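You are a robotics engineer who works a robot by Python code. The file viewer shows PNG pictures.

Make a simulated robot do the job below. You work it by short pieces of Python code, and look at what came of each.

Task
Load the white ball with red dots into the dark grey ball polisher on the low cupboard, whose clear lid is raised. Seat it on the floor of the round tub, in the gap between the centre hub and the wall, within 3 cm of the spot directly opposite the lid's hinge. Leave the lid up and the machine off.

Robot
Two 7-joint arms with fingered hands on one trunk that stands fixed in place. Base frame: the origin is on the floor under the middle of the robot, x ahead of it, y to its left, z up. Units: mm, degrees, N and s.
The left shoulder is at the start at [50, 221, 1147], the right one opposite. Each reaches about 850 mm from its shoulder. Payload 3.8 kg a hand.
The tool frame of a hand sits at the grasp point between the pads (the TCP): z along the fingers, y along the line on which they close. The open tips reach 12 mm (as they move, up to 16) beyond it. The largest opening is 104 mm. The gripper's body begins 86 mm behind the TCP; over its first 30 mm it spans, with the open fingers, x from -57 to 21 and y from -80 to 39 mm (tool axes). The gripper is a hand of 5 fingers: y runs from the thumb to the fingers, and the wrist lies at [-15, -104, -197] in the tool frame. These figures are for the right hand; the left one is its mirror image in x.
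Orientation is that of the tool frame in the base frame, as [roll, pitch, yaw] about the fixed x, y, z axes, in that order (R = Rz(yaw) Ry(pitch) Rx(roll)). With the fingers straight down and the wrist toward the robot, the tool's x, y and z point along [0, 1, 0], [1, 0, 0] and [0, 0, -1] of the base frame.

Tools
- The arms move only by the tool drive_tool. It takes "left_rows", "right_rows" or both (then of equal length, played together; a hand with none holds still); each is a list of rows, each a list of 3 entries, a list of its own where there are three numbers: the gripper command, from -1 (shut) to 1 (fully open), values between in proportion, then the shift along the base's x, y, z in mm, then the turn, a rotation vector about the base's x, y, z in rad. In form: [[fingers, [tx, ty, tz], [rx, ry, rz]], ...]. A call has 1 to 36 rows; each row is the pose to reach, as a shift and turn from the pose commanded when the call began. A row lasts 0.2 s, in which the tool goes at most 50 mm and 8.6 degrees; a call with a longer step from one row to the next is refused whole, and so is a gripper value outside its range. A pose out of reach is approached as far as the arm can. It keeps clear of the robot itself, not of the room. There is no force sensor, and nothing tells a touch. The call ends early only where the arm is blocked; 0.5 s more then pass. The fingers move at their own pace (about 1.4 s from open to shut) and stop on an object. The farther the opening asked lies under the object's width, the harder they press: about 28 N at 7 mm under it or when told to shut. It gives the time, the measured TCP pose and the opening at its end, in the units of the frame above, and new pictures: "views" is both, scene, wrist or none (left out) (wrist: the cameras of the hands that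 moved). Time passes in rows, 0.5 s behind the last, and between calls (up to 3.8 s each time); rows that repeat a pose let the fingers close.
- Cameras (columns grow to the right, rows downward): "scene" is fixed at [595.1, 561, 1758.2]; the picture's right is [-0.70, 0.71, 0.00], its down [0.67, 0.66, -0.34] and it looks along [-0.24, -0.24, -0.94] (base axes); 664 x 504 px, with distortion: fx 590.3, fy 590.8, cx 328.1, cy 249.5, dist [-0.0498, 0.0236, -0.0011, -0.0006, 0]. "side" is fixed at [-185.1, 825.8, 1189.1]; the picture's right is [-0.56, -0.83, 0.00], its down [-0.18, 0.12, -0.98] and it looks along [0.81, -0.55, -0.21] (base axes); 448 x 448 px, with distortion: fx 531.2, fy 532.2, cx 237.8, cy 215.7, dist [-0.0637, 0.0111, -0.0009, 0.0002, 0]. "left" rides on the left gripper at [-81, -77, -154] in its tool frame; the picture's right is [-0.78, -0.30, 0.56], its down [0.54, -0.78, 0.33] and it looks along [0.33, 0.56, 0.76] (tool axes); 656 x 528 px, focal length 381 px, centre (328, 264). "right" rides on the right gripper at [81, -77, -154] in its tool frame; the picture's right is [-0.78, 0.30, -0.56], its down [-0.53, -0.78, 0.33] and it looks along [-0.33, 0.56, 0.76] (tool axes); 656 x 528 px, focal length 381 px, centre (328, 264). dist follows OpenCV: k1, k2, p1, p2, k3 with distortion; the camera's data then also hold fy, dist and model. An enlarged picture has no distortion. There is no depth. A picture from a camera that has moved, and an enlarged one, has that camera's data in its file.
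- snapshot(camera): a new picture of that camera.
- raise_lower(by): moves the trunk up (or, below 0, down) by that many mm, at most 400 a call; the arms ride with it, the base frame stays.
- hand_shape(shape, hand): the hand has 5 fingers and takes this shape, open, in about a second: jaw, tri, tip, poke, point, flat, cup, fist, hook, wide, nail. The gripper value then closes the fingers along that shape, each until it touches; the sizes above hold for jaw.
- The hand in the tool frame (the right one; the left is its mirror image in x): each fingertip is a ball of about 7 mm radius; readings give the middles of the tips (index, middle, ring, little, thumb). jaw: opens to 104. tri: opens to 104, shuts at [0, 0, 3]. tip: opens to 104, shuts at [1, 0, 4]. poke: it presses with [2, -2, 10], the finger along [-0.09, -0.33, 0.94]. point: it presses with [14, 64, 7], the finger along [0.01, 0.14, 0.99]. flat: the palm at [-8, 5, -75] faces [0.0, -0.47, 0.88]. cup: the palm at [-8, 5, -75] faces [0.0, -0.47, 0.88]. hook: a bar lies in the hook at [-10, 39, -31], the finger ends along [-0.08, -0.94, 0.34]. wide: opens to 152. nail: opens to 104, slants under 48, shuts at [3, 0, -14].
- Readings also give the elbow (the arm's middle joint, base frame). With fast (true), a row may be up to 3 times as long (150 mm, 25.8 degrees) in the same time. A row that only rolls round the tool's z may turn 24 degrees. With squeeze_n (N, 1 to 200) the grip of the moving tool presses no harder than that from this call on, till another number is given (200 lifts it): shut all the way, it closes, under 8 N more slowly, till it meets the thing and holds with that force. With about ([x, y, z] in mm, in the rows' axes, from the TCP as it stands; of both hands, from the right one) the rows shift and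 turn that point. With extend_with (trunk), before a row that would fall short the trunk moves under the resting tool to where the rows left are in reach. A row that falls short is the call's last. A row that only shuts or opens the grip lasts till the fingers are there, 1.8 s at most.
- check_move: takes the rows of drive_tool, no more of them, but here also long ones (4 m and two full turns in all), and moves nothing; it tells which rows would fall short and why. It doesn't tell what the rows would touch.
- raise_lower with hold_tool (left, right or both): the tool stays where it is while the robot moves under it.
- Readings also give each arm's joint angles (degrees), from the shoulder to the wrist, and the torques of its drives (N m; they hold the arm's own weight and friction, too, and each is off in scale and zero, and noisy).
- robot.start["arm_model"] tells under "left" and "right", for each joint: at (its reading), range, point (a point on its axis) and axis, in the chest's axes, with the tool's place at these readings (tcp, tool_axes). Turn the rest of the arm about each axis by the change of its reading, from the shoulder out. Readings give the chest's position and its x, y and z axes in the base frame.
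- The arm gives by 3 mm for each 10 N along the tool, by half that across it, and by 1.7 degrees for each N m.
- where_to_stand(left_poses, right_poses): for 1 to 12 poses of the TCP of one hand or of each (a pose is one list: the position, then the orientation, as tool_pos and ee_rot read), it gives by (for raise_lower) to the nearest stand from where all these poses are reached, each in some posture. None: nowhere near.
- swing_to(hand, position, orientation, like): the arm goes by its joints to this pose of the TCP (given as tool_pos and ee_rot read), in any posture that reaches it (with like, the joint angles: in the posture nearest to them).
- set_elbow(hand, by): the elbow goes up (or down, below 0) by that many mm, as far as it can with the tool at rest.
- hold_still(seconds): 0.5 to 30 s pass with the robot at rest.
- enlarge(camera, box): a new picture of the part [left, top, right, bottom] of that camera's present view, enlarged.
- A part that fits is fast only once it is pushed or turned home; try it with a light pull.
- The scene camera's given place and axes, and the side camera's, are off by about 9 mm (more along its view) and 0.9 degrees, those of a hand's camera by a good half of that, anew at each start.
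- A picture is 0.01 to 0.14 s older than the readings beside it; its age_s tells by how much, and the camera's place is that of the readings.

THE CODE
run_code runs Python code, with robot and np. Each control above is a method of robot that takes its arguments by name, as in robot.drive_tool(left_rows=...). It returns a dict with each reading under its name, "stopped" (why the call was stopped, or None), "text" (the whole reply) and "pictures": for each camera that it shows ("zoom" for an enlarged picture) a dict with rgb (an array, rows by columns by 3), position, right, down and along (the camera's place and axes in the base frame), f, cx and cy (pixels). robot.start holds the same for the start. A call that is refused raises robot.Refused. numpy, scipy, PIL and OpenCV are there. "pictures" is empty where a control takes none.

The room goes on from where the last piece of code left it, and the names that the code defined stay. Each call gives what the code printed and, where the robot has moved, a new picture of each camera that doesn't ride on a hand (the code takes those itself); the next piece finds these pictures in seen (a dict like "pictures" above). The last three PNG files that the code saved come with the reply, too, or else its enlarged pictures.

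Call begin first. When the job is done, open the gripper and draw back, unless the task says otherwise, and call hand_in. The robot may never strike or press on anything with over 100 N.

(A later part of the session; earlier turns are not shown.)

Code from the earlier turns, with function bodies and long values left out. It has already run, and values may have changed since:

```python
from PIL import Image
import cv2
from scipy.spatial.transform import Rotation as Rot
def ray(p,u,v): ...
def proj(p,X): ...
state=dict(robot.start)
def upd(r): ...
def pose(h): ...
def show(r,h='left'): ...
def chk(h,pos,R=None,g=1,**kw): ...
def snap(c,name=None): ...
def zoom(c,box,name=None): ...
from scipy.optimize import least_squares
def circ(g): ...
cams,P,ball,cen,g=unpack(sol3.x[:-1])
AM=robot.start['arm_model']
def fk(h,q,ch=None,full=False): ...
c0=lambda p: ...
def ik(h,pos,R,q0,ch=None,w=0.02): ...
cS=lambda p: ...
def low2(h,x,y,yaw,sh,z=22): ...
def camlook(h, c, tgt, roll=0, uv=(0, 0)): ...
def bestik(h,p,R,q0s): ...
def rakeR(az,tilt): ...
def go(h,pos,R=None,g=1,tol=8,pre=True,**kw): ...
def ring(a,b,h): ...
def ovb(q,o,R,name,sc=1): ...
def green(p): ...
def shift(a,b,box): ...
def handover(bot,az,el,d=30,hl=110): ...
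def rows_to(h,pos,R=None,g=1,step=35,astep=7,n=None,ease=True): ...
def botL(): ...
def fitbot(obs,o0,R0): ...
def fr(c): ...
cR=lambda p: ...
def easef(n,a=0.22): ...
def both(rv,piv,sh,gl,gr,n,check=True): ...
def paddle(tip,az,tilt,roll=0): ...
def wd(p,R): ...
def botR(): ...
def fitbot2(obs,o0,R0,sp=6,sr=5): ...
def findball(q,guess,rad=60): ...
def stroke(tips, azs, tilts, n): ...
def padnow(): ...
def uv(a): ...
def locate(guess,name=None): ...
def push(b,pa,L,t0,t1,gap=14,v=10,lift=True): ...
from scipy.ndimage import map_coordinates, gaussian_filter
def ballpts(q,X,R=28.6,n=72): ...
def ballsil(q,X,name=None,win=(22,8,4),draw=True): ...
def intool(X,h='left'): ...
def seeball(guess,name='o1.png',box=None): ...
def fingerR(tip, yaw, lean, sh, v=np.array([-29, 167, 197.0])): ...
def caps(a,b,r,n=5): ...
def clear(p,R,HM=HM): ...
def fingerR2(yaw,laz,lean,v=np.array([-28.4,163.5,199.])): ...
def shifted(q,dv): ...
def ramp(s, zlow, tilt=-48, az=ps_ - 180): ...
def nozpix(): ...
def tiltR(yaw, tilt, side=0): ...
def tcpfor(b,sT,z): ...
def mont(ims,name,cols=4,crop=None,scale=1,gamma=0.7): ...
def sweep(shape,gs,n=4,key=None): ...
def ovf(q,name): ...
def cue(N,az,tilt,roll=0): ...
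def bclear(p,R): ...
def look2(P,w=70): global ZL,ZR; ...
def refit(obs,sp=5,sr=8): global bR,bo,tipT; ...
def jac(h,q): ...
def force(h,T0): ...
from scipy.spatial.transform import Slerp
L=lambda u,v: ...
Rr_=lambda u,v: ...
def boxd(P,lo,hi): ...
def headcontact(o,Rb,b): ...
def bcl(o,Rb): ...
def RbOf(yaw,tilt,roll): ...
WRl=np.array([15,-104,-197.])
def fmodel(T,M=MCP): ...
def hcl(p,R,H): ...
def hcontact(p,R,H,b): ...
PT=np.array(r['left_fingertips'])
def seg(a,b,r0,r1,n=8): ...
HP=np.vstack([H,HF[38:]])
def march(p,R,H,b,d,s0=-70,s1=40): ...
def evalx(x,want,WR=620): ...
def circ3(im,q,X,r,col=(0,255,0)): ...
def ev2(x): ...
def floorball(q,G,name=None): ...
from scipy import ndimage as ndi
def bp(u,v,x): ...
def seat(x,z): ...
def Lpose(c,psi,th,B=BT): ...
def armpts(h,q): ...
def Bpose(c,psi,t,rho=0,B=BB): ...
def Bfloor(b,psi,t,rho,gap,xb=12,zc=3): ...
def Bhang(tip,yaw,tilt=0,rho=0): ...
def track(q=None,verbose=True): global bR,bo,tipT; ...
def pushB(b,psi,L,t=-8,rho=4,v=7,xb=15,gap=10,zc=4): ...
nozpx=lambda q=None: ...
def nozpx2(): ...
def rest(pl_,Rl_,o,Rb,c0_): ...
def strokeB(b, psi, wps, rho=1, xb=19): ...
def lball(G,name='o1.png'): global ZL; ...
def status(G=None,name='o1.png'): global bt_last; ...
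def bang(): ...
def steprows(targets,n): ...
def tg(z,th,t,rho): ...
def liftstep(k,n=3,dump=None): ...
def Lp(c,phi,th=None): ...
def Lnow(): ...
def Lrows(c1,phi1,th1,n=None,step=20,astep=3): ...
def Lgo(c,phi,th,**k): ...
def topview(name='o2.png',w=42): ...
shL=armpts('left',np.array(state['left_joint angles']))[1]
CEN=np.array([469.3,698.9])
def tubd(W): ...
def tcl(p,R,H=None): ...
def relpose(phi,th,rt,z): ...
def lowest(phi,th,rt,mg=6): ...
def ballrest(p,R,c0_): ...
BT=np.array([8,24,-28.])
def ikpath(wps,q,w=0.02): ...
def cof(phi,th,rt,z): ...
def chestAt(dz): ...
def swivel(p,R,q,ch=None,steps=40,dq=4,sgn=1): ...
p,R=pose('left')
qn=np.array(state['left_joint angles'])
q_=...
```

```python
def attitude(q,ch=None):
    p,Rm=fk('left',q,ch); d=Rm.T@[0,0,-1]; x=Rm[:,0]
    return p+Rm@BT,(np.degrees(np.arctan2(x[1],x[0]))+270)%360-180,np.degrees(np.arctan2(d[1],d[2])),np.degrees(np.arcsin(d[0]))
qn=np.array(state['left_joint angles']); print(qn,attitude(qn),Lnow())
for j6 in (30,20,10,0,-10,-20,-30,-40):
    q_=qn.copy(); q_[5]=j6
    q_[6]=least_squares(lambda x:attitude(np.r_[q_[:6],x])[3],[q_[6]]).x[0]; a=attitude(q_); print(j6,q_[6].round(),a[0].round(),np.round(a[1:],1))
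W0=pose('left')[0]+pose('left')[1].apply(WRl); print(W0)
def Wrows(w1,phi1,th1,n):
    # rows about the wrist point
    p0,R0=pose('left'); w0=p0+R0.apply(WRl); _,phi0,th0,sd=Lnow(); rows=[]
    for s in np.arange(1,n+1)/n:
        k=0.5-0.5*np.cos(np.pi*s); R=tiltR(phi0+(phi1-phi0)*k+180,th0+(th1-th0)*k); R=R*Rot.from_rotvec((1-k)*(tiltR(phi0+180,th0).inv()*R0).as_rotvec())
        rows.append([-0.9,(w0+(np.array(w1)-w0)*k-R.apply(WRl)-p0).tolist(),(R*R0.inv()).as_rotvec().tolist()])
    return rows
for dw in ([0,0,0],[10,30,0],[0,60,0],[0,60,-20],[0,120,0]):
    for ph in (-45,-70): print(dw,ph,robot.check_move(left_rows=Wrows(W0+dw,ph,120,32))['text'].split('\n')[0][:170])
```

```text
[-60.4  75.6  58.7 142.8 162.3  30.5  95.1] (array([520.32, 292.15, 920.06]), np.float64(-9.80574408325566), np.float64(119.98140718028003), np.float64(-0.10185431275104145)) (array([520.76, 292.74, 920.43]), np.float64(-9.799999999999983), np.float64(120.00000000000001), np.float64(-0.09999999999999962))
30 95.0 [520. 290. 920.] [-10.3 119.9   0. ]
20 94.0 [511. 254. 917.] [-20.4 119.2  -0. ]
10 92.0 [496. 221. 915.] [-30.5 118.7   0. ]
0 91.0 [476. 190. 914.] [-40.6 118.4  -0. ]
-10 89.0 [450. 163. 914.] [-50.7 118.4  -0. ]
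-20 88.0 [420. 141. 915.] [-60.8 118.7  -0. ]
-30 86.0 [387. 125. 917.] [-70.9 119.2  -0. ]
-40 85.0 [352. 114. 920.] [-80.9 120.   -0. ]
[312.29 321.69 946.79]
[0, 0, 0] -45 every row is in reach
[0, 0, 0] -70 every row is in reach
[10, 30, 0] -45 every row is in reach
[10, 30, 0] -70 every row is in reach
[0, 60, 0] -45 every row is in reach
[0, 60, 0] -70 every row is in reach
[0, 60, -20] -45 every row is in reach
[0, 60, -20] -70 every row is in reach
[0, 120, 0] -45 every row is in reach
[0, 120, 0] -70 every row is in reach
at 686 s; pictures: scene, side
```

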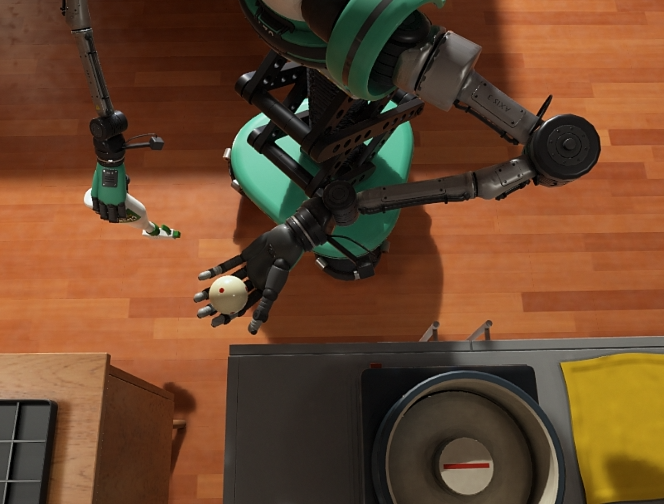

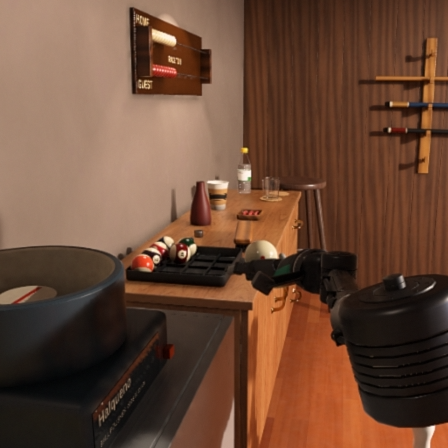

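```python
def Jrows(qs):
    q0=np.array(state['left_joint angles']); p0,R0=fk('left',q0); rows=[]
    for q_ in qs:
        p_,R_=fk('left',q_); rows.append([-0.9,(p_-p0).tolist(),Rot.from_matrix(R_@R0.T).as_rotvec().tolist()])
    return rows
def Ldrive(rows):
    t=robot.check_move(left_rows=rows)['text'].split('\n')[0]
    if 'every row' not in t: raise RuntimeError(t)
    r=upd(robot.drive_tool(left_rows=rows)); c1,ph,t1,sd=Lnow(); print(r['stopped'],'c',c1.round(1),'phi',round(ph,1),'th',round(t1,1),'side',round(sd,1),np.round(r['left_joint angles']),np.round(r['left_elbow']),'t',r['t']); return r
qs=[]
for s in np.arange(1,33)/32:
    k=0.5-0.5*np.cos(np.pi*s); q_=qn.copy(); q_[5]=qn[5]-k*58
    q_[6]=least_squares(lambda x:attitude(np.r_[q_[:6],x])[3]-1.5*k,[q_[6]]).x[0]; qs.append(q_)
Ldrive(Jrows(qs)); topview(w=52)
```

```text
None c [398.1 129.3 916.3] phi -68.2 th 118.7 side 1.4 [-37.  69.  38. 143. 144. -31. 101.] [ 35. 500. 961.] t 692.6
at 693 s; pictures: scene, side, o2.png
```

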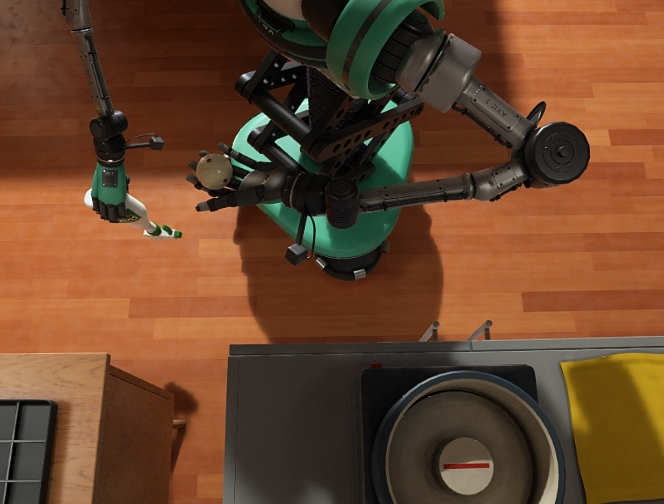

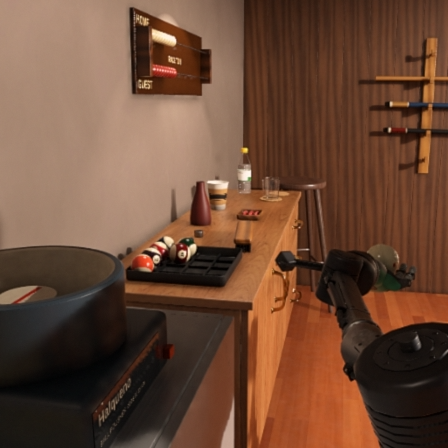

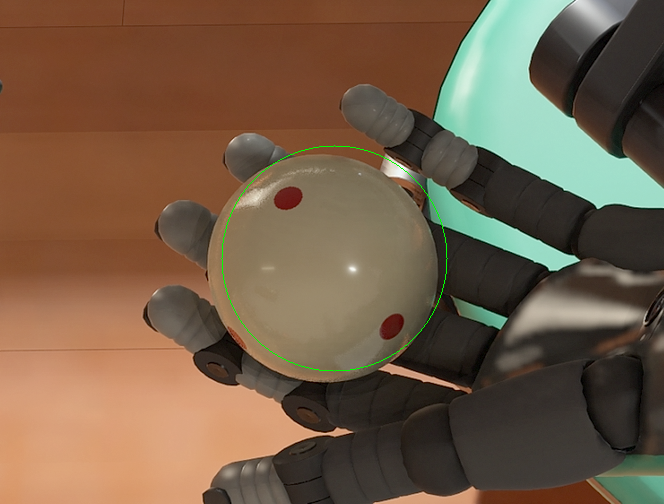

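```python
q_=np.array(state['left_joint angles']); w0=pose('left')[0]+pose('left')[1].apply(WRl); ph0=Lnow()[1]
for w1,ph1 in (([315,450,1060],-62),([312,610,1105],-40),([307,747,1105],-15)):
    for k in (0.33,0.66,1):
        R=tiltR(ph0*(1-k)+ph1*k+180,121); p=w0*(1-k)+np.array(w1)*k-R.apply(WRl); q_,e1,e2=ik('left',p,R,q_); print((p+R.apply(BT)).round(),q_.round(),round(e1,1),armpts('left',q_)[3].round(),tcl(p,R).round())
    w0,ph0=np.array(w1,float),ph1
Ldrive(Wrows([315,450,1060],-62,121,26)); topview('o1.png',w=60)
print(robot.check_move(left_rows=Wrows([312,610,1105],-40,121,28))['text'])
```

```text
[405. 174. 962.] [-37.  63.  50. 140. 146. -40. 109.] 0.0 [ 12. 491. 950.] [202. 288.  14. 379.]
[413. 220. 999.] [-36.  61.  59. 135. 148. -48. 115.] 0.0 [  4. 488. 946.] [161. 250.  52. 341.]
[ 420.  267. 1037.] [-34.  61.  66. 129. 150. -55. 120.] 0.0 [  8. 490. 948.] [133. 221.  90. 304.]
[ 441.  335. 1052.] [-33.  62.  70. 120. 149. -58. 122.] 0.0 [  9. 491. 950.] [ 96. 175. 105. 257.]
[ 461.  405. 1067.] [-33.  64.  73. 110. 147. -60. 123.] 0.0 [ 17. 495. 958.] [ 90. 145. 120. 213.]
[ 478.  480. 1082.] [-32.  68.  75.  97. 145. -62. 123.] 0.0 [ 31. 502. 971.] [ 86. 139. 135. 168.]
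[ 493.  550. 1082.] [-32.  71.  75.  86. 144. -62. 121.] 0.0 [ 44. 506. 981.] [ 64. 120. 135. 132.]
[ 505.  623. 1082.] [-32.  76.  75.  74. 143. -61. 118.] 0.0 [ 62. 511. 997.] [ 64.  96. 135.  81.]
[ 512.  699. 1082.] [-32.  83.  72.  57. 146. -61. 113.] 0.0 [  90.  514. 1020.] [ 78.  91. 135.  24.]
None c [ 419.   267.3 1037.7] phi -62.4 th 121.2 side 0.1 [-30.  60.  64. 129. 148. -57. 122.] [ 12. 487. 937.] t 698.5
every row is in reach
left fingertips at the last pose, as now bent (base frame): [[522.0, 470.0, 1067.0], [515.0, 446.0, 1066.0], [494.0, 433.0, 1068.0], [462.0, 431.0, 1072.0], [518.0, 526.0, 1065.0]]
at 699 s; pictures: scene, side, o1.png
```

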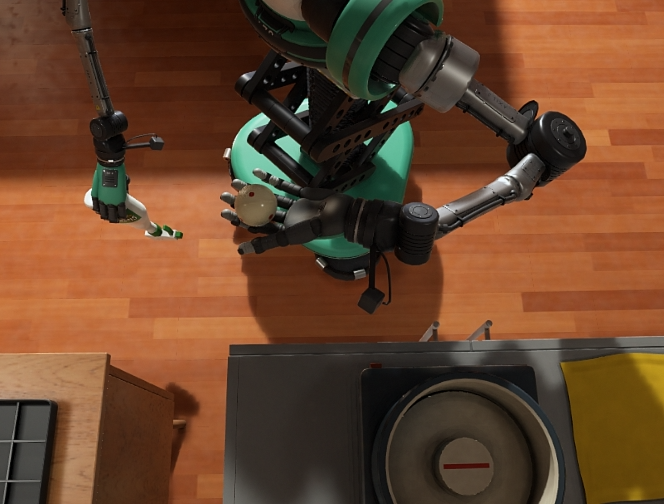

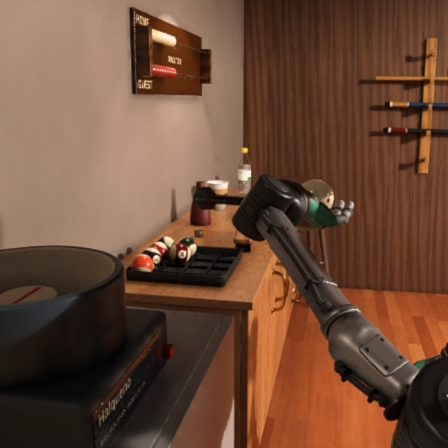

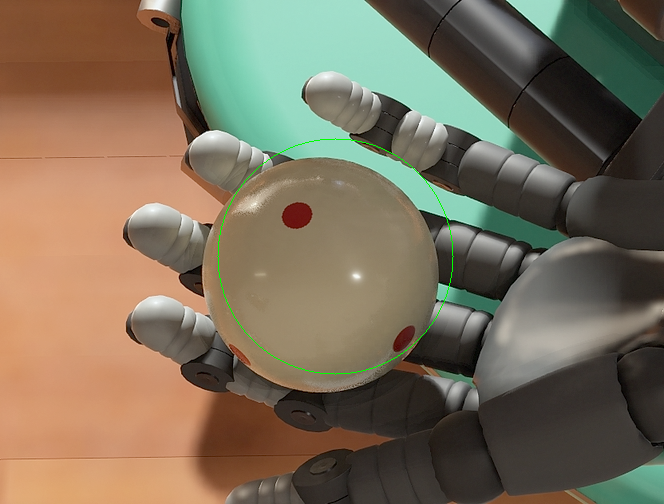

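```python
Ldrive(Wrows([312,610,1105],-40,121,28)); topview('o1.png',w=66)
qn=np.array(state['left_joint angles']); p,R=pose('left')
for q_,e in swivel(p,R,qn,sgn=-1,steps=16,dq=8)[::2]: print(q_.round(),e.round())
p,R=relpose(-15,120,90,983); q1=ik('left',p,R,qn)[0]; print('low pose')
for q_,e in swivel(p,R,q1,sgn=-1,steps=24,dq=8)[::3]: print(q_.round(),e.round())
q=c0(snap('left','o2.png'))
```

```text
None c [ 477.2  479.4 1081.1] phi -39.7 th 120.7 side -0.1 [-28.  67.  74.  98. 143. -63. 125.] [ 37. 501. 964.] t 704.5
[-28.  67.  74.  98. 143. -63. 125.] [ 35. 500. 961.]
[-17.  65.  67.  98. 137. -66. 129.] [ 48. 497. 941.]
[ -5.  63.  61.  98. 130. -70. 133.] [ 64. 492. 920.]
[  7.  59.  56.  98. 123. -75. 136.] [ 86. 484. 899.]
[ 18.  55.  52.  98. 116. -81. 140.] [112. 473. 880.]
[ 28.  50.  50.  98. 108. -88. 143.] [145. 458. 864.]
[ 38.  44.  50.  98. 100. -95. 145.] [181. 439. 854.]
[  48.   38.   51.   98.   92. -104.  145.] [218. 418. 853.]
low pose
[-26.  77.  59.  62. 149. -57. 105.] [ 73. 510. 986.]
[ -8.  73.  51.  62. 138. -60. 110.] [ 82. 506. 964.]
[  9.  68.  46.  62. 124. -65. 115.] [ 99. 499. 938.]
[ 24.  62.  46.  62. 108. -72. 119.] [126. 488. 915.]
[ 38.  56.  49.  62.  92. -81. 120.] [162. 474. 899.]
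[ 51.  50.  55.  62.  76. -90. 119.] [201. 458. 896.]
[ 63.  44.  61.  62.  59. -98. 116.] [240. 442. 907.]
[  75.   40.   68.   62.   43. -105.  110.] [272. 429. 929.]
at 705 s; pictures: scene, side, o1.png, o2.png
```

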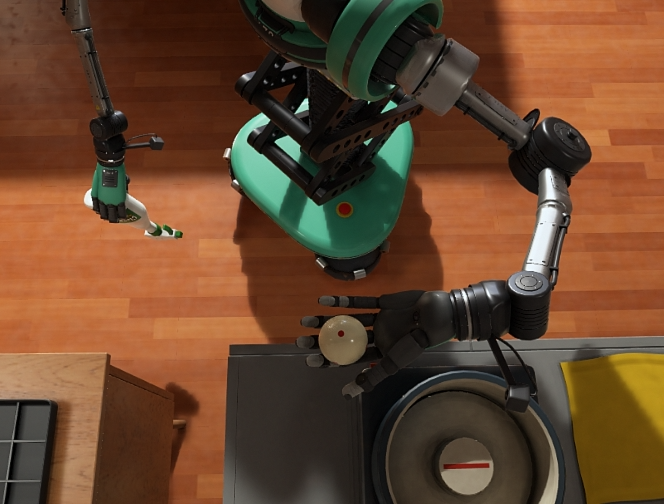

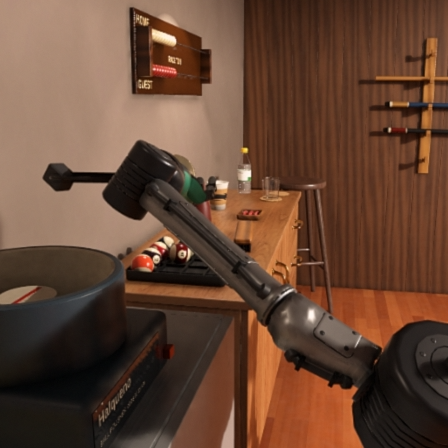

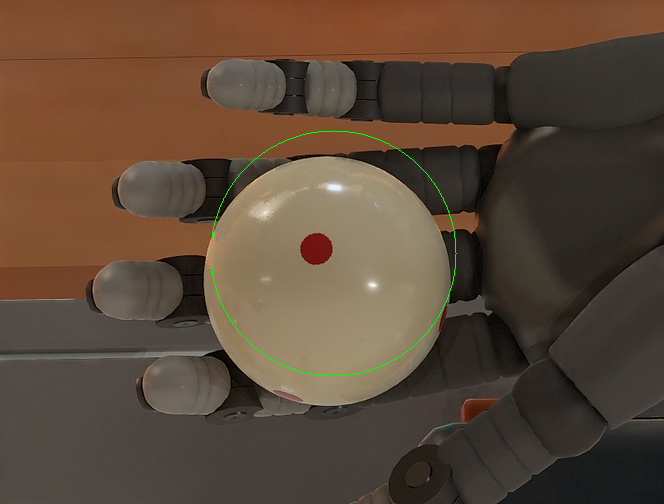

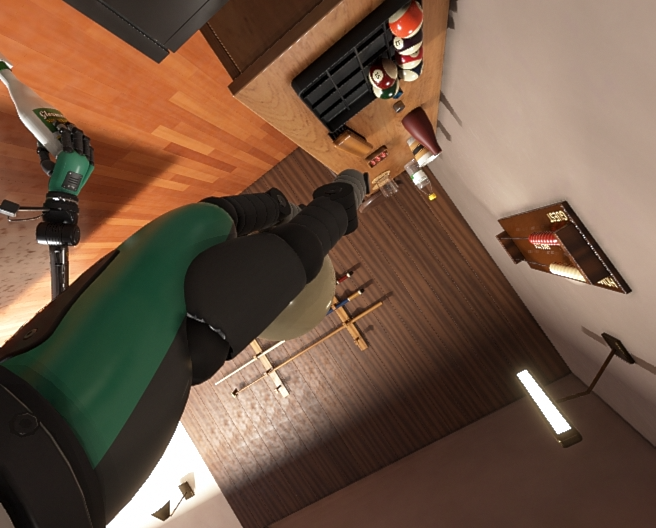

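```python
p,R=relpose(-15,121,86,1040); w1=p+R.apply(WRl); print(w1)
Ldrive(Wrows(w1,-15,121,32))
def tubview(name='o1.png',box=[350,340,600,504],extra=None):
    Z=cS(zoom('scene',box)); im=np.clip(255*(Z['rgb']/255.)**0.7,0,255).astype(np.uint8)
    if extra is not None: circ3(im,Z,extra,28.6,(255,0,255))
    Image.fromarray(im).save(name); return Z
tubview(); q=c0(snap('left')); im=q['rgb'].copy(); a=np.linspace(0,2*np.pi,120)
for k,(z,rr) in circ(g).items():
    P_=np.stack([cen[0]+rr*np.cos(a),cen[1]+rr*np.sin(a),z+0*a],1); P_=P_[(P_-q['position'])@q['along']>30]
    for u,w in proj(q,P_): cv2.circle(im,(int(round(u)),int(round(w))),1,(0,255,0),-1)
Image.fromarray(im).save('o2.png'); print(tcl(*pose('left')))
```

```text
[ 299.73  742.26 1081.03]
None c [ 504.8  694.5 1059.5] phi -15.4 th 121.2 side 0.2 [-28.  79.  68.  60. 145. -60. 112.] [ 80. 511. 997.] t 711.6
[ 59.93  68.56 112.17  32.87]
at 712 s; pictures: scene, side, o1.png, o2.png
```

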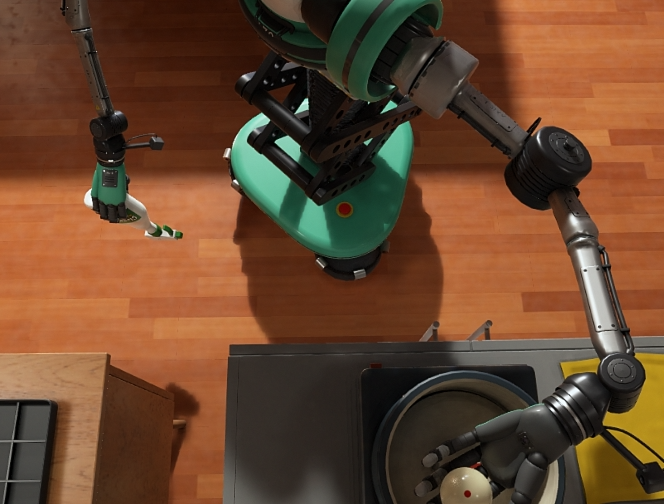

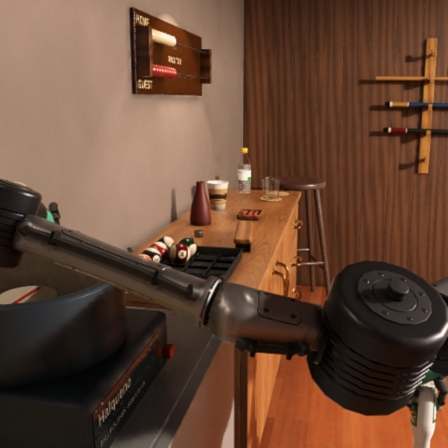

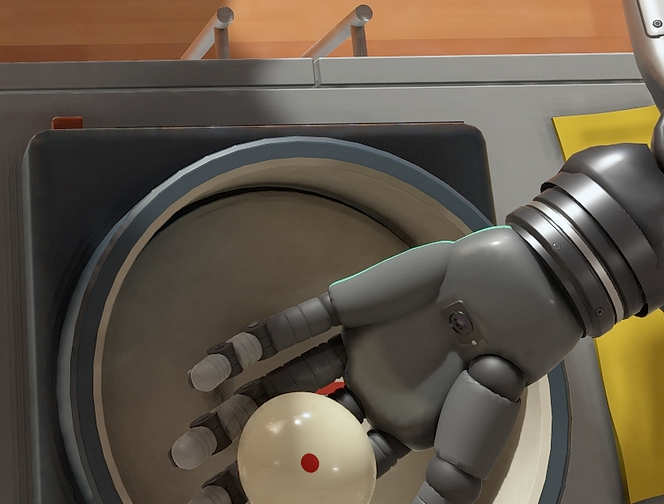

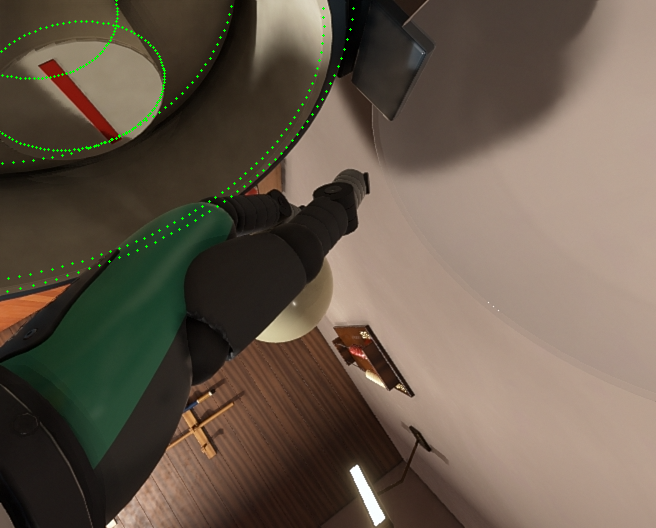

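```python
def Trows(wps,phi=-15):
    p0,R0=pose('left'); pa,Ra=p0,R0; rows=[]
    for th,rt,z,n in wps:
        pb_,Rb2=relpose(phi,th,rt,z); sl=Slerp([0,1],Rot.concatenate([Ra,Rb2]))
        for k in np.arange(1,n+1)/n: rows.append([-0.9,(pa*(1-k)+pb_*k-p0).tolist(),(sl(k)*R0.inv()).as_rotvec().tolist()])
        pa,Ra=pb_,Rb2
    return rows
TL0=np.array(state['left_joint torques'])
Ldrive(Trows([(121,86,1036,2),(120,87,1000,6),(118,88,985,5),(112,88,975,5)])); print(tcl(*pose('left')).round(1),force('left',TL0))
Ldrive(Trows([(105,89,967,6),(100,89,962.5,5)])); print(tcl(*pose('left')).round(1),force('left',TL0))
tubview(); q=c0(snap('left','o2.png'))
```

```text
None c [ 511.4  693.  1000.7] phi -14.9 th 112.2 side 0.3 [-30.  79.  65.  62. 140. -60. 113.] [ 75. 514. 999.] t 715.9
[ 8.3 10.  52.7 30.9] [3.9 0.4 0.2]
None c [517.5 691.8 997.6] phi -14.8 th 99.8 side -0.4 [-31.  85.  68.  58. 127. -66. 123.] [ 102.  514. 1019.] t 718.9
[ 8.7  7.6 50.2 29.7] [ 2.8 -0.6 -1.4]
at 719 s; pictures: scene, side, o1.png, o2.png
```

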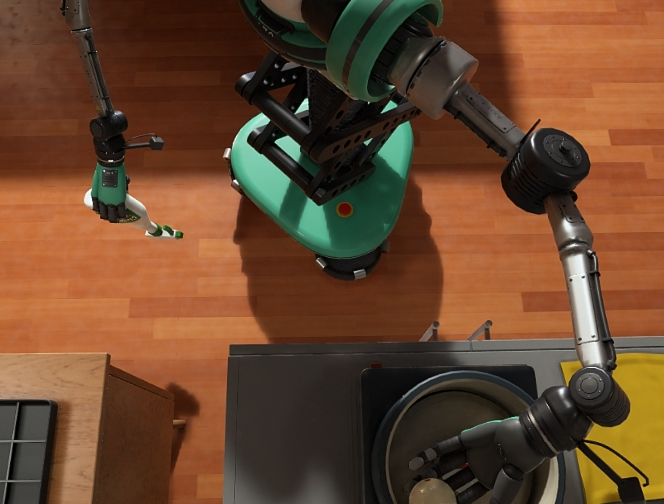

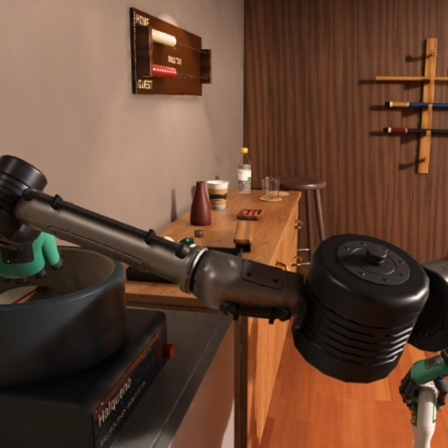

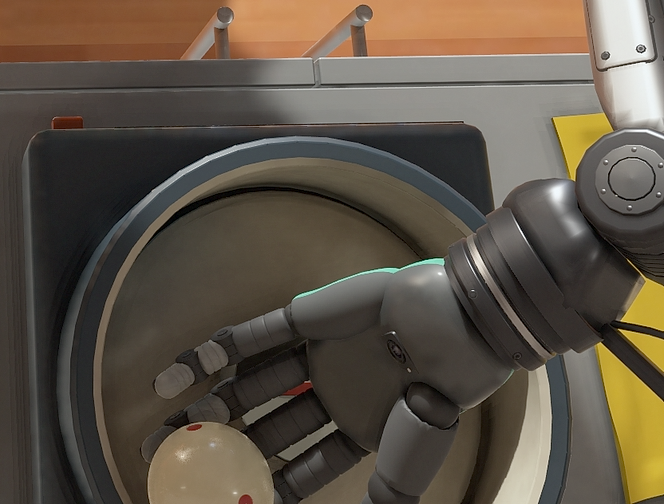

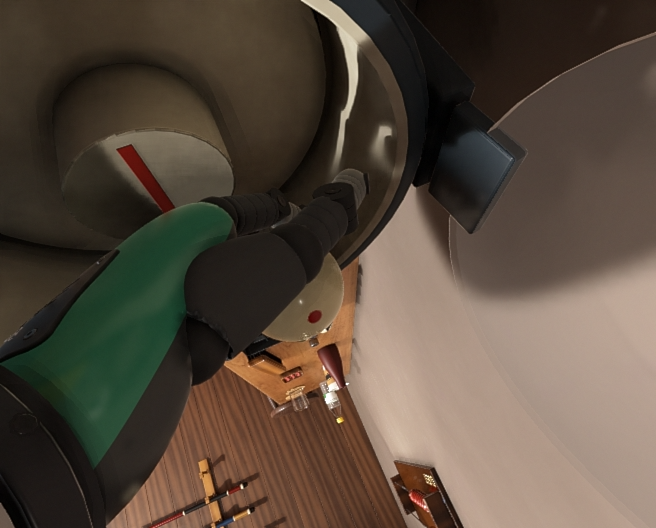

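```python
Ldrive(Trows([(92,90,955.5,8),(85,90,949,5),(80,89,944,4)])); print(tcl(*pose('left')).round(1),force('left',TL0))
a=snap('left'); bt_last=np.array([10,29,-10.])
try: X=lball(pose('left')[0]+pose('left')[1].apply(bt_last),None); d=X[:2]-CEN; print('r',np.hypot(*d),'z',X[2])
except Exception as e: print(e)
wp=[(80,rt,lowest(-15,80,rt,7),n) for rt,n in ((76,3),(64,3),(56,3),(48,4),(40,4),(32,3))]; print(wp)
Ldrive(Trows(wp)); b=snap('left')
r=upd(robot.hold_still(seconds=1.5)); c_=snap('left')
mont([a['rgb'],b['rgb'],c_['rgb']],'o2.png',cols=3,crop=[60,0,500,400]); tubview()
```

```text
None c [531.1 687.5 989.4] phi -15.3 th 80.0 side 0.3 [-32.  98.  65.  48. 116. -77. 129.] [ 151.  508. 1063.] t 723.3
[ 8.8  5.3 33.6 25.5] [ 6.7 -1.7 -4.1]
ball [530.3 689.6 992.9] inl 32 tool [  6.1  20.8 -29.9]
r 61.70613119943449 z 992.9009143494507
[(80, 76, 949.5, 3), (80, 64, 954.0, 3), (80, 56, 956.5, 3), (80, 48, 958.0, 4), (80, 40, 959.5, 4), (80, 32, 960.0, 3)]
None c [ 476.6  701.7 1008.9] phi -14.6 th 80.2 side -0.3 [-23.  91.  69.  53. 106. -86. 131.] [ 121.  512. 1047.] t 728.5
at 730 s; pictures: scene, side, o2.png, o1.png
```

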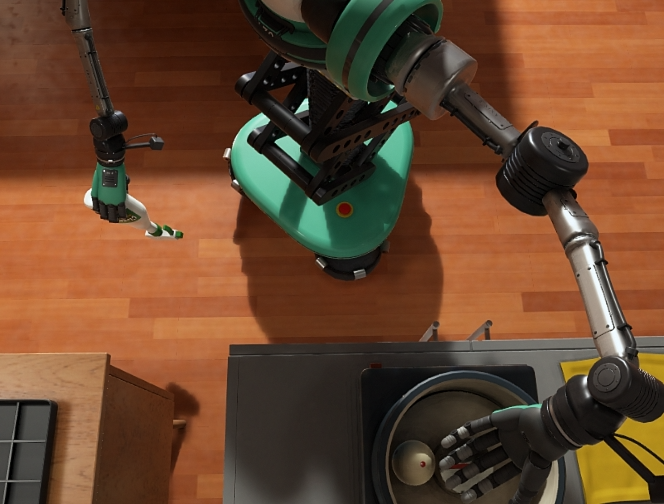

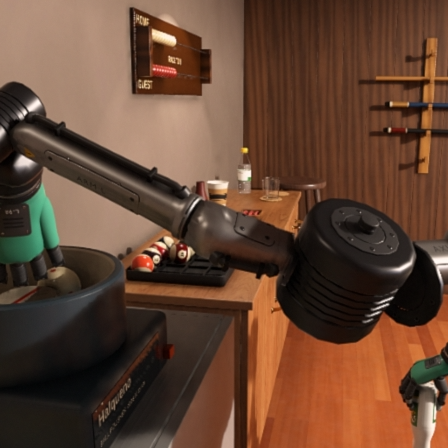

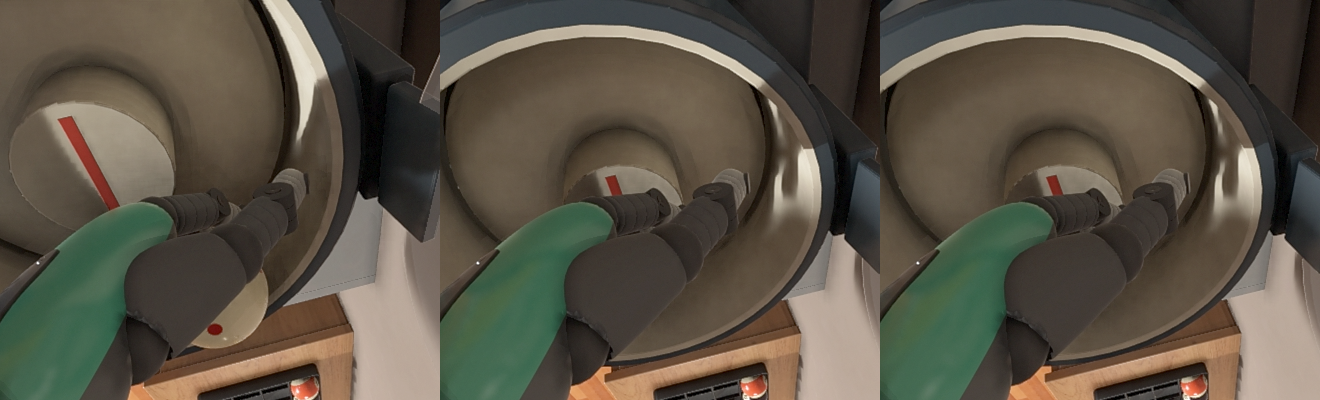

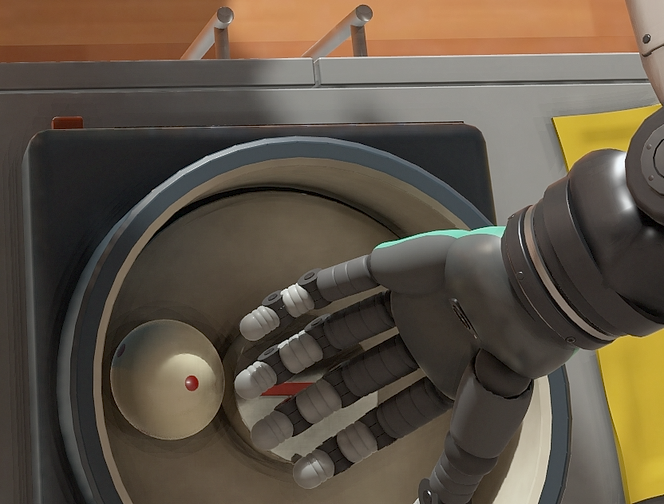

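```python
Ldrive(Trows([(80,28,975,3),(80,10,1020,4),(80,-20,1060,4)]))
r=upd(robot.hold_still(seconds=1.0))
ZF=930.3
def tubball(G=None,name='o1.png',w=48):
    q=cS(snap('scene')); u,v=proj(q,G)[0]; h=int(w*0.76); v=min(v,504-h)
    Z=cS(zoom('scene',[int(u-w),int(v-h),int(u+w),int(v+h)])); X,n=ballsil(Z,G,name,win=(30,10,4)); o=np.array(Z['position']); d=X-o; Xf=o+d*(ZF-o[2])/d[2]
    e=Xf[:2]-CEN; print('ball',X.round(1),'on floor',Xf.round(1),'inl',n,'r',np.hypot(*e).round(1),'az',np.degrees(np.arctan2(e[1],e[0])).round(1)); return Xf
o,d=ray(cS(snap('scene')),413,464); G=o+d*(ZF-o[2])/d[2]; tb=tubball(G)
azb=np.degrees(np.arctan2(*(tb[:2]-CEN)[::-1]))
def ppose(a,x,rt=70,z=938):
    R=tiltR(*x); return np.r_[CEN+uv(a)[:2]*rt,z]-R.apply(PT[0]),R
def pscore(a,x):
    p,R=ppose(a,x); c=tcl(p,R,HP); b=np.r_[CEN+uv(a-29)[:2]*70,ZF]; W=p+R.apply(HP[12:,:3])
    db=(np.linalg.norm(W[3:]-b,axis=1)-HP[15:,3]-28.6).min(); wr=np.linalg.norm(p+R.apply(WRl)-shL)
    return min(c[0],c[1],c[3],db,22)-max(0,wr-600)*0.7,c,db,wr
for a in (azb+42,azb+25,-50,-75,-106):
    rs=[(pscore(a,(ps_i,th,sd))[0],ps_i,th,sd) for ps_i in range(-60,91,15) for th in range(10,61,10) for sd in (-30,-15,0,15,30)]
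    rs.sort(reverse=True)
    print(round(a),[(round(s,1),p_,t_,d_) for s,p_,t_,d_ in rs[:6]])
```

```text
None c [ 425.9  715.6 1105.9] phi -15.2 th 79.9 side 0.3 [ -11.  100.   73.   38.   97. -102.  127.] [ 138.  504. 1099.] t 732.8
ball [513.1 646.9 935.8] on floor [512.6 647.5 930.3] inl 72 r 67.2 az -49.9
-8 [(np.float64(16.2), -60, 40, 30), (np.float64(15.9), -45, 30, 30), (np.float64(15.4), -60, 50, 30), (np.float64(14.9), -45, 40, 30), (np.float64(13.5), -45, 50, 30), (np.float64(13.1), 90, 50, -30)]
-25 [(np.float64(15.4), -60, 30, 30), (np.float64(14.4), -60, 40, 30), (np.float64(13.8), 75, 30, 0), (np.float64(13.2), -60, 50, 30), (np.float64(12.7), 90, 30, 0), (np.float64(12.1), 60, 30, 0)]
-50 [(np.float64(13.7), 90, 40, 0), (np.float64(13.4), 60, 30, 0), (np.float64(13.2), 45, 30, 0), (np.float64(12.7), -60, 40, 15), (np.float64(12.2), -45, 40, 15), (np.float64(11.7), 60, 40, -15)]
-75 [(np.float64(17.7), 30, 40, 0), (np.float64(16.0), 45, 40, 0), (np.float64(15.0), 0, 40, 15), (np.float64(14.3), 60, 40, 0), (np.float64(14.2), 30, 30, 0), (np.float64(13.7), 75, 40, 0)]
-106 [(np.float64(17.6), -45, 50, 0), (np.float64(17.6), 0, 40, 0), (np.float64(17.3), -15, 40, 0), (np.float64(16.8), -30, 50, 0), (np.float64(16.2), -30, 40, 0), (np.float64(15.9), 15, 40, 0)]
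at 734 s; pictures: scene, side, o1.png
```

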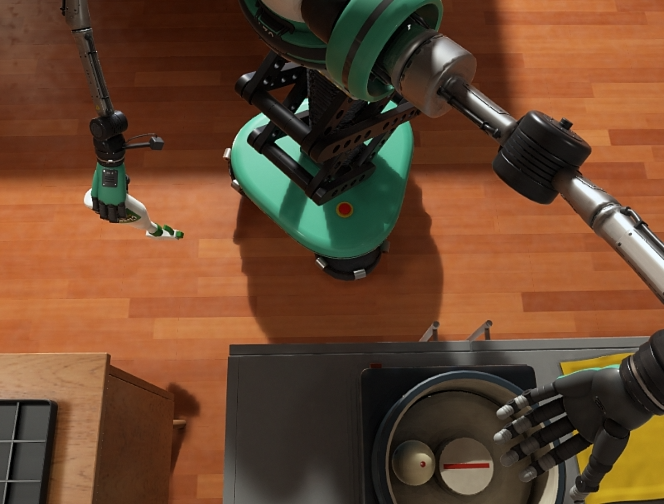

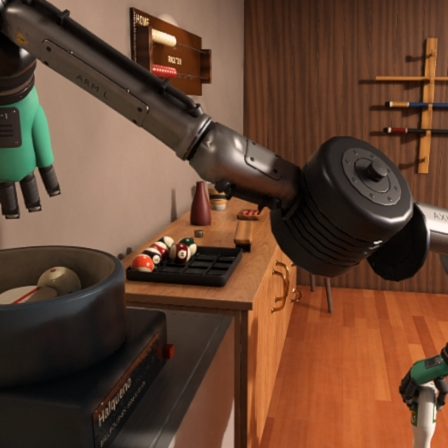

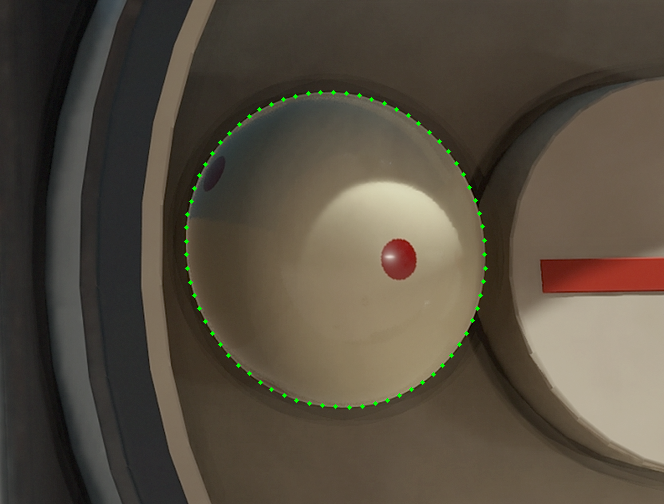

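```python
p,R=pose('left')
go('left',p+[-30,-150,50],R,g=-0.9,step=25)
r=upd(robot.raise_lower(by=90,hold_tool='left')); print(r['stopped'],r['chest position'],r['left_tool_pos'],r['right_tool_pos'],r['right_ee_rot'],np.round(r['left_joint angles']))
track(); shL=armpts('left',np.array(state['left_joint angles']))[1]; print(shL)
r=upd(robot.hand_shape(shape='point',hand='left')); PT2=np.array(r['left_fingertips']); print(PT2)
def xs(a): return (np.interp(a,[-106,-60,-20],[15,45,60]),np.interp(a,[-106,-60,-20],[40,32,24]),0)
q_=np.array([30,50,40,70,60,-80,20.])
for a in (-8,-20,-35,-50,-70,-90,-106):
    s,c,db,wr=pscore(a,xs(a)); p,R=ppose(a,xs(a)); q_,e1,e2=ik('left',p,R,q_); print(a,c.round(),round(db),round(wr),q_.round(),round(e1,1))
pH,RH=ppose(-8,xs(-8),z=1050); pH2=pH+[-70,-90,20]
print(pose('left')[0],pH2); c=chk('left',pH2,RH,g=1,step=25,astep=7)
```

```text
stopped None | pos [428.4, 563.5, 1174.4] rot [-100.1, 0.3, -105.2] gap 2.4 
  joints [-0.5, 84.9, 77.6, 86.0, 96.4, -109.9, 162.5] elbow [95.8, 514.0, 1033.6] 
  torq [5.44, 17.27, 4.37, 1.23, 0.32, 0.78, -0.06]
None [14.6, -0.9, 1143.8] [428.6, 564.9, 1174.1] [510.7, -200.8, 548.5] [-177.3, 10.3, 133.3] [ -9.  72.  67.  96.  92. -99. 160.]
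track [ 1.  12.3 -0.3] res 0.9 tip [ 473.1 -160.7  341.5]
[  53.88  220.1  1138.1 ]
[[-14.9  63.6  -0.2]
 [ 10.1  -8.3 -52.1]
 [ 24.4 -11.8 -57.9]
 [ 37.2  -9.8 -60.6]
 [-18.   32.5 -27.8]]
-8 [25. 23. 29. 69.] 8 597 [  71.   51.   -3.   44.   20. -102.   22.] 0.0
-20 [21. 24. 29. 82.] 9 585 [  66.   51.    0.   51.   22. -105.   25.] 0.0
-35 [18. 25. 29. 94.] 11 582 [  65.   52.    1.   53.   25. -108.   20.] 0.0
-50 [ 16.  26.  29. 105.] 14 579 [  64.   53.    2.   54.   28. -111.   15.] 0.0
-70 [ 15.  25.  29. 119.] 15 578 [  63.   60.   -9.   55.   43. -112.    9.] 0.0
-90 [ 16.  25.  29. 124.] 16 581 [  66.   65.  -19.   53.   53. -112.   -3.] 0.0
-106 [ 16.  24.  29. 123.] 16 587 [  71.   68.  -29.   50.   57. -112.  -14.] 0.0
[ 428.2  564.5 1175. ] [ 426.63  554.83 1095.45]
every row is in reach
left fingertips at the last pose, as now bent (base frame): [[468.0, 599.0, 1070.0], [425.0, 572.0, 1146.0], [412.0, 579.0, 1153.0], [402.0, 586.0, 1155.0], [463.0, 582.0, 1108.0]]
at 740 s; pictures: scene, side, 1279_zoom.png
```

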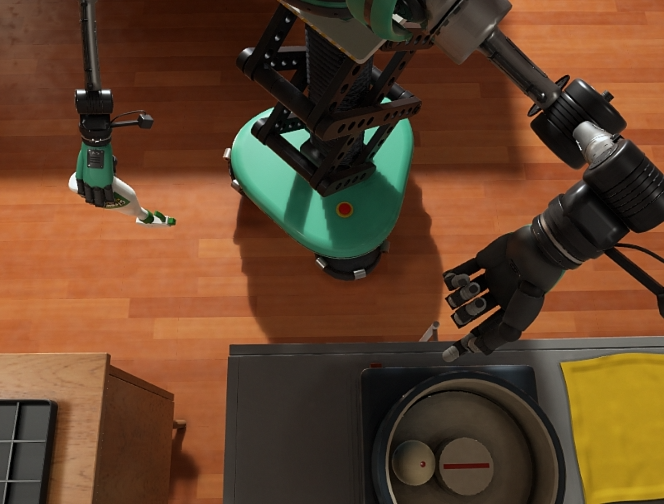

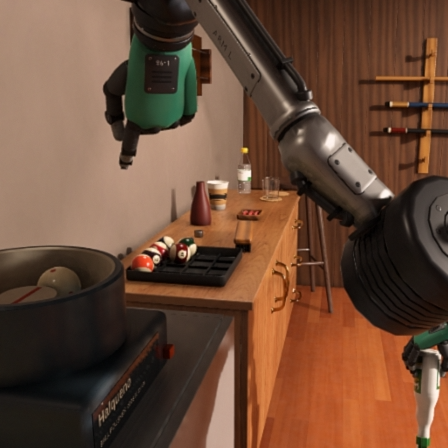

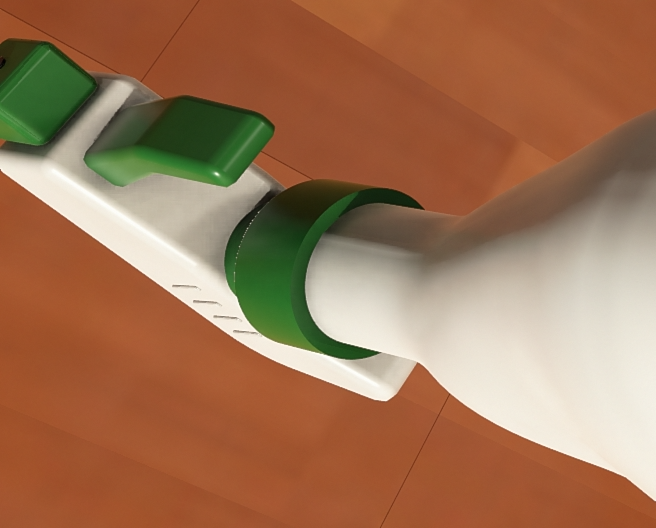

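```python
def nozpx2():
    x0,y0=40,255; Z=zoom('right',[x0,y0,x0+190,y0+152]); im=gaussian_filter(Z['rgb'].astype(float),(1.2,1.2,0)); sx=Z['rgb'].shape[1]/190.
    m=(im[...,1]>im[...,0]*0.72+1)&(im[...,1]>im[...,2]*1.9)
    lab,n=ndi.label(ndi.binary_opening(m,iterations=3)); C=[(ndi.center_of_mass(lab==k)[::-1],(lab==k).sum()) for k in range(1,n+1) if (lab==k).sum()>1600]
    return sorted([(round(float(x0+(c[0]+.5)/sx-.5),1),round(float(y0+(c[1]+.5)/sx-.5),1),int(a/sx/sx)) for c,a in C])
def xs(a): return (np.interp(a,[-106,-60,-20],[20,45,60]),np.interp(a,[-106,-60,-20],[31,28,24]),0)
for a in (-8,-20,-35,-50,-70,-90,-106):
    s,c,db,wr=pscore(a,xs(a)); p,R=ppose(a,xs(a)); q_,e1,e2=ik('left',p,R,q_); print(a,c.round(),round(db),round(wr),q_.round(),round(e1,1))
go('left',pH2,RH,g=1,step=25,astep=7)
p,R=ppose(-9,xs(-9),z=1000); go('left',p,R,g=1,step=20)
def Prows(wps):
    p0,R0=pose('left'); return [[1,(ppose(a,xs(a),rt,z)[0]-p0).tolist(),(ppose(a,xs(a),rt,z)[1]*R0.inv()).as_rotvec().tolist()] for a,rt,z in wps]
print(robot.check_move(left_rows=Prows([(-9,70,z) for z in (985,965,950,938)]+[(a,70,938) for a in np.arange(-12,-107,-4)]))['text'])
tubview(); q=c0(snap('left','o2.png')); track()
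```

```text
-8 [25. 23. 29. 69.] 8 597 [ 76.  60. -28.  44.  44. -97.  30.] 0.0
-20 [21. 24. 29. 82.] 9 585 [ 71.  62. -26.  51.  47. -99.  34.] 0.0
-35 [18. 25. 29. 96.] 10 575 [  67.   65.  -25.   56.   51. -100.   31.] 0.0
-50 [ 16.  26.  29. 109.] 12 566 [  63.   68.  -23.   61.   56. -102.   27.] 0.0
-70 [ 14.  26.  29. 126.] 13 555 [  56.   72.  -21.   65.   63. -102.   20.] 0.0
-90 [ 12.  26.  29. 137.] 12 549 [  51.   78.  -19.   68.   71. -100.   10.] 0.0
-106 [ 12.  25.  29. 140.] 12 550 [  48.   81.  -19.   67.   75. -100.   -0.] 0.0
stopped None | pos [425.0, 556.0, 1096.4] rot [-155.9, -0.1, 150.4] gap 96.0 
  joints [-17.8, 100.1, 47.6, 79.6, 84.5, -104.6, 53.7] elbow [104.6, 503.1, 1194.0] 
  torq [10.96, 14.35, 6.95, -0.16, -0.6, 0.2, 0.06]
stopped None | pos [498.4, 642.0, 1024.8] rot [-155.9, -0.1, 149.9] gap 96.0 
  joints [-48.1, 119.2, 49.2, 38.8, 101.2, -84.5, 33.0] elbow [200.1, 467.2, 1209.0] 
  torq [15.42, 9.01, 4.47, -1.99, -0.43, 0.44, 0.13]
every row is in reach
left fingertips at the last pose, as now bent (base frame): [[450.0, 631.0, 938.0], [413.0, 643.0, 1023.0], [407.0, 657.0, 1029.0], [405.0, 669.0, 1033.0], [439.0, 623.0, 978.0]]
track [ 0.1 13.1 -1.6] res 1.1 tip [ 473.9 -157.4  343. ]
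at 747 s; pictures: scene, side, o1.png, o2.png
```

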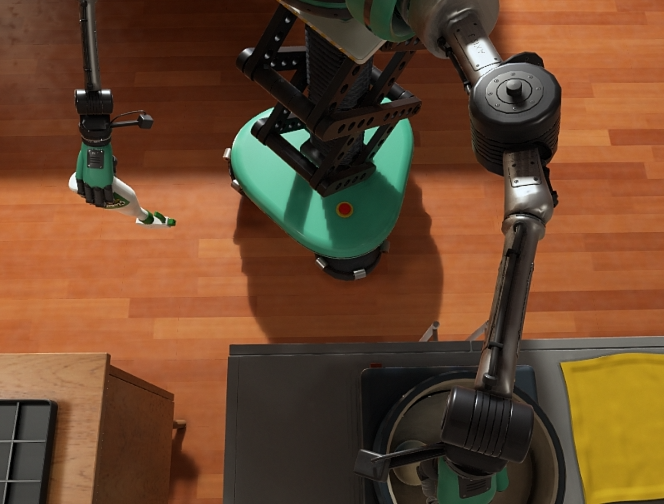

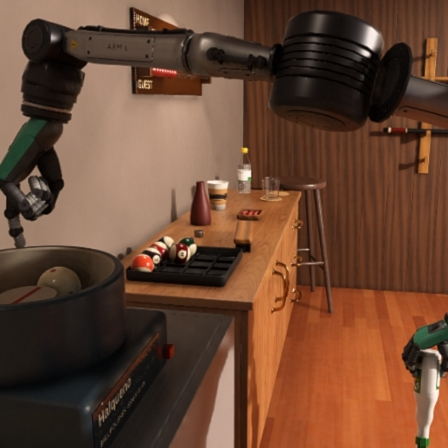

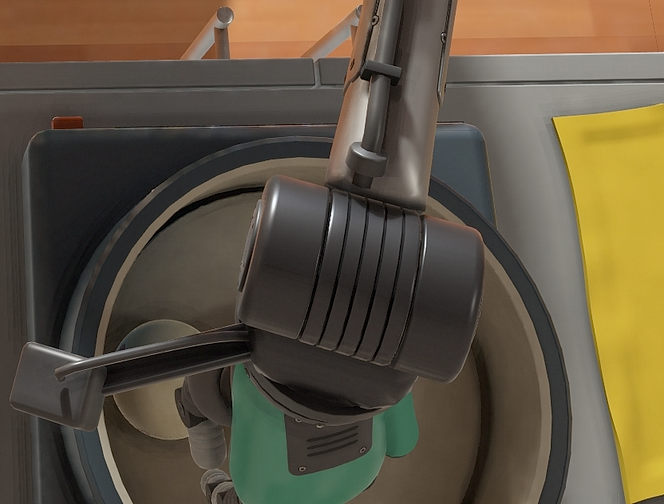

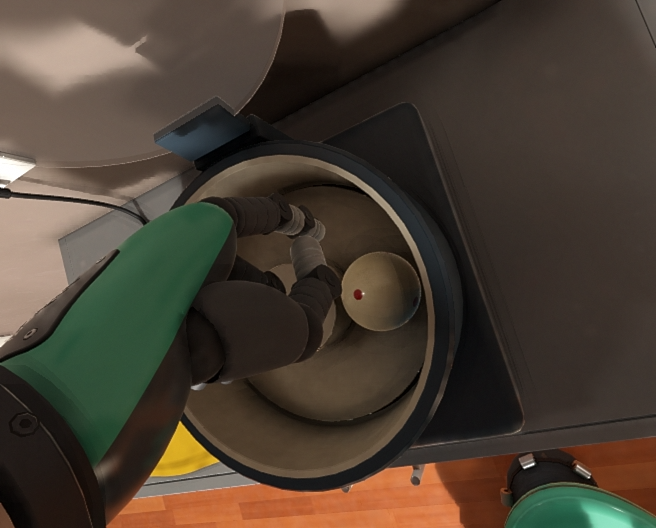

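```python
r=upd(robot.drive_tool(left_rows=Prows([(-9,70,z) for z in (990,975,960,948,941,938)]+[(a,70,938) for a in np.arange(-12,-57,-4)]))); show(r); print(tcl(*pose('left'),HP).round(1))
a_=snap('left')
r=upd(robot.drive_tool(left_rows=Prows([(a,70,938) for a in list(np.arange(-59,-92,-4))+[-94,-96.5,-98]]))); show(r); print(tcl(*pose('left'),HP).round(1))
r=upd(robot.hold_still(seconds=0.8))
q=c0(snap('left')); mont([a_['rgb'],q['rgb']],'o2.png',cols=2)
def ringball(G,name='o1.png'):
    q=c0(snap('left')); u,v=proj(q,G)[0]; Z=c0(zoom('left',[int(u-110),int(v-88),int(u+110),int(v+88)])); X,n=ballsil(Z,G,name,win=(35,10,4)); e=X[:2]-CEN
    print('ball',X.round(1),'inl',n,'r',np.hypot(*e).round(1),'az',np.degrees(np.arctan2(e[1],e[0])).round(1),'off target',np.linalg.norm(X[:2]-(CEN+uv(225.5)[:2]*70)).round(1)); return X
tb=ringball(np.r_[CEN+uv(-129)[:2]*72,ZF])
```

```text
stopped None | pos [458.4, 608.3, 966.8] rot [-152.2, 0.1, 136.4] gap 96.0 
  joints [-41.5, 104.7, 46.8, 62.4, 95.7, -82.3, 30.1] elbow [138.0, 500.3, 1180.4] 
  torq [12.77, 11.11, 6.69, -1.29, -0.3, 0.3, 0.06]
[ 14.3  26.4  28.5 114.9]
stopped None | pos [402.5, 620.2, 970.3] rot [-149.8, 0.1, 114.5] gap 96.0 
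  joints [-34.0, 95.5, 47.5, 67.9, 91.5, -89.0, 6.4] elbow [103.6, 512.0, 1160.9] 
  torq [10.5, 13.5, 7.26, -0.33, -0.01, 0.27, 0.06]
[ 12.9  24.6  29.6 139.1]
ball [421.8 641.5 934.7] inl 34 r 74.5 az -129.6 off target 7.7
at 754 s; pictures: scene, side, o2.png, o1.png
```

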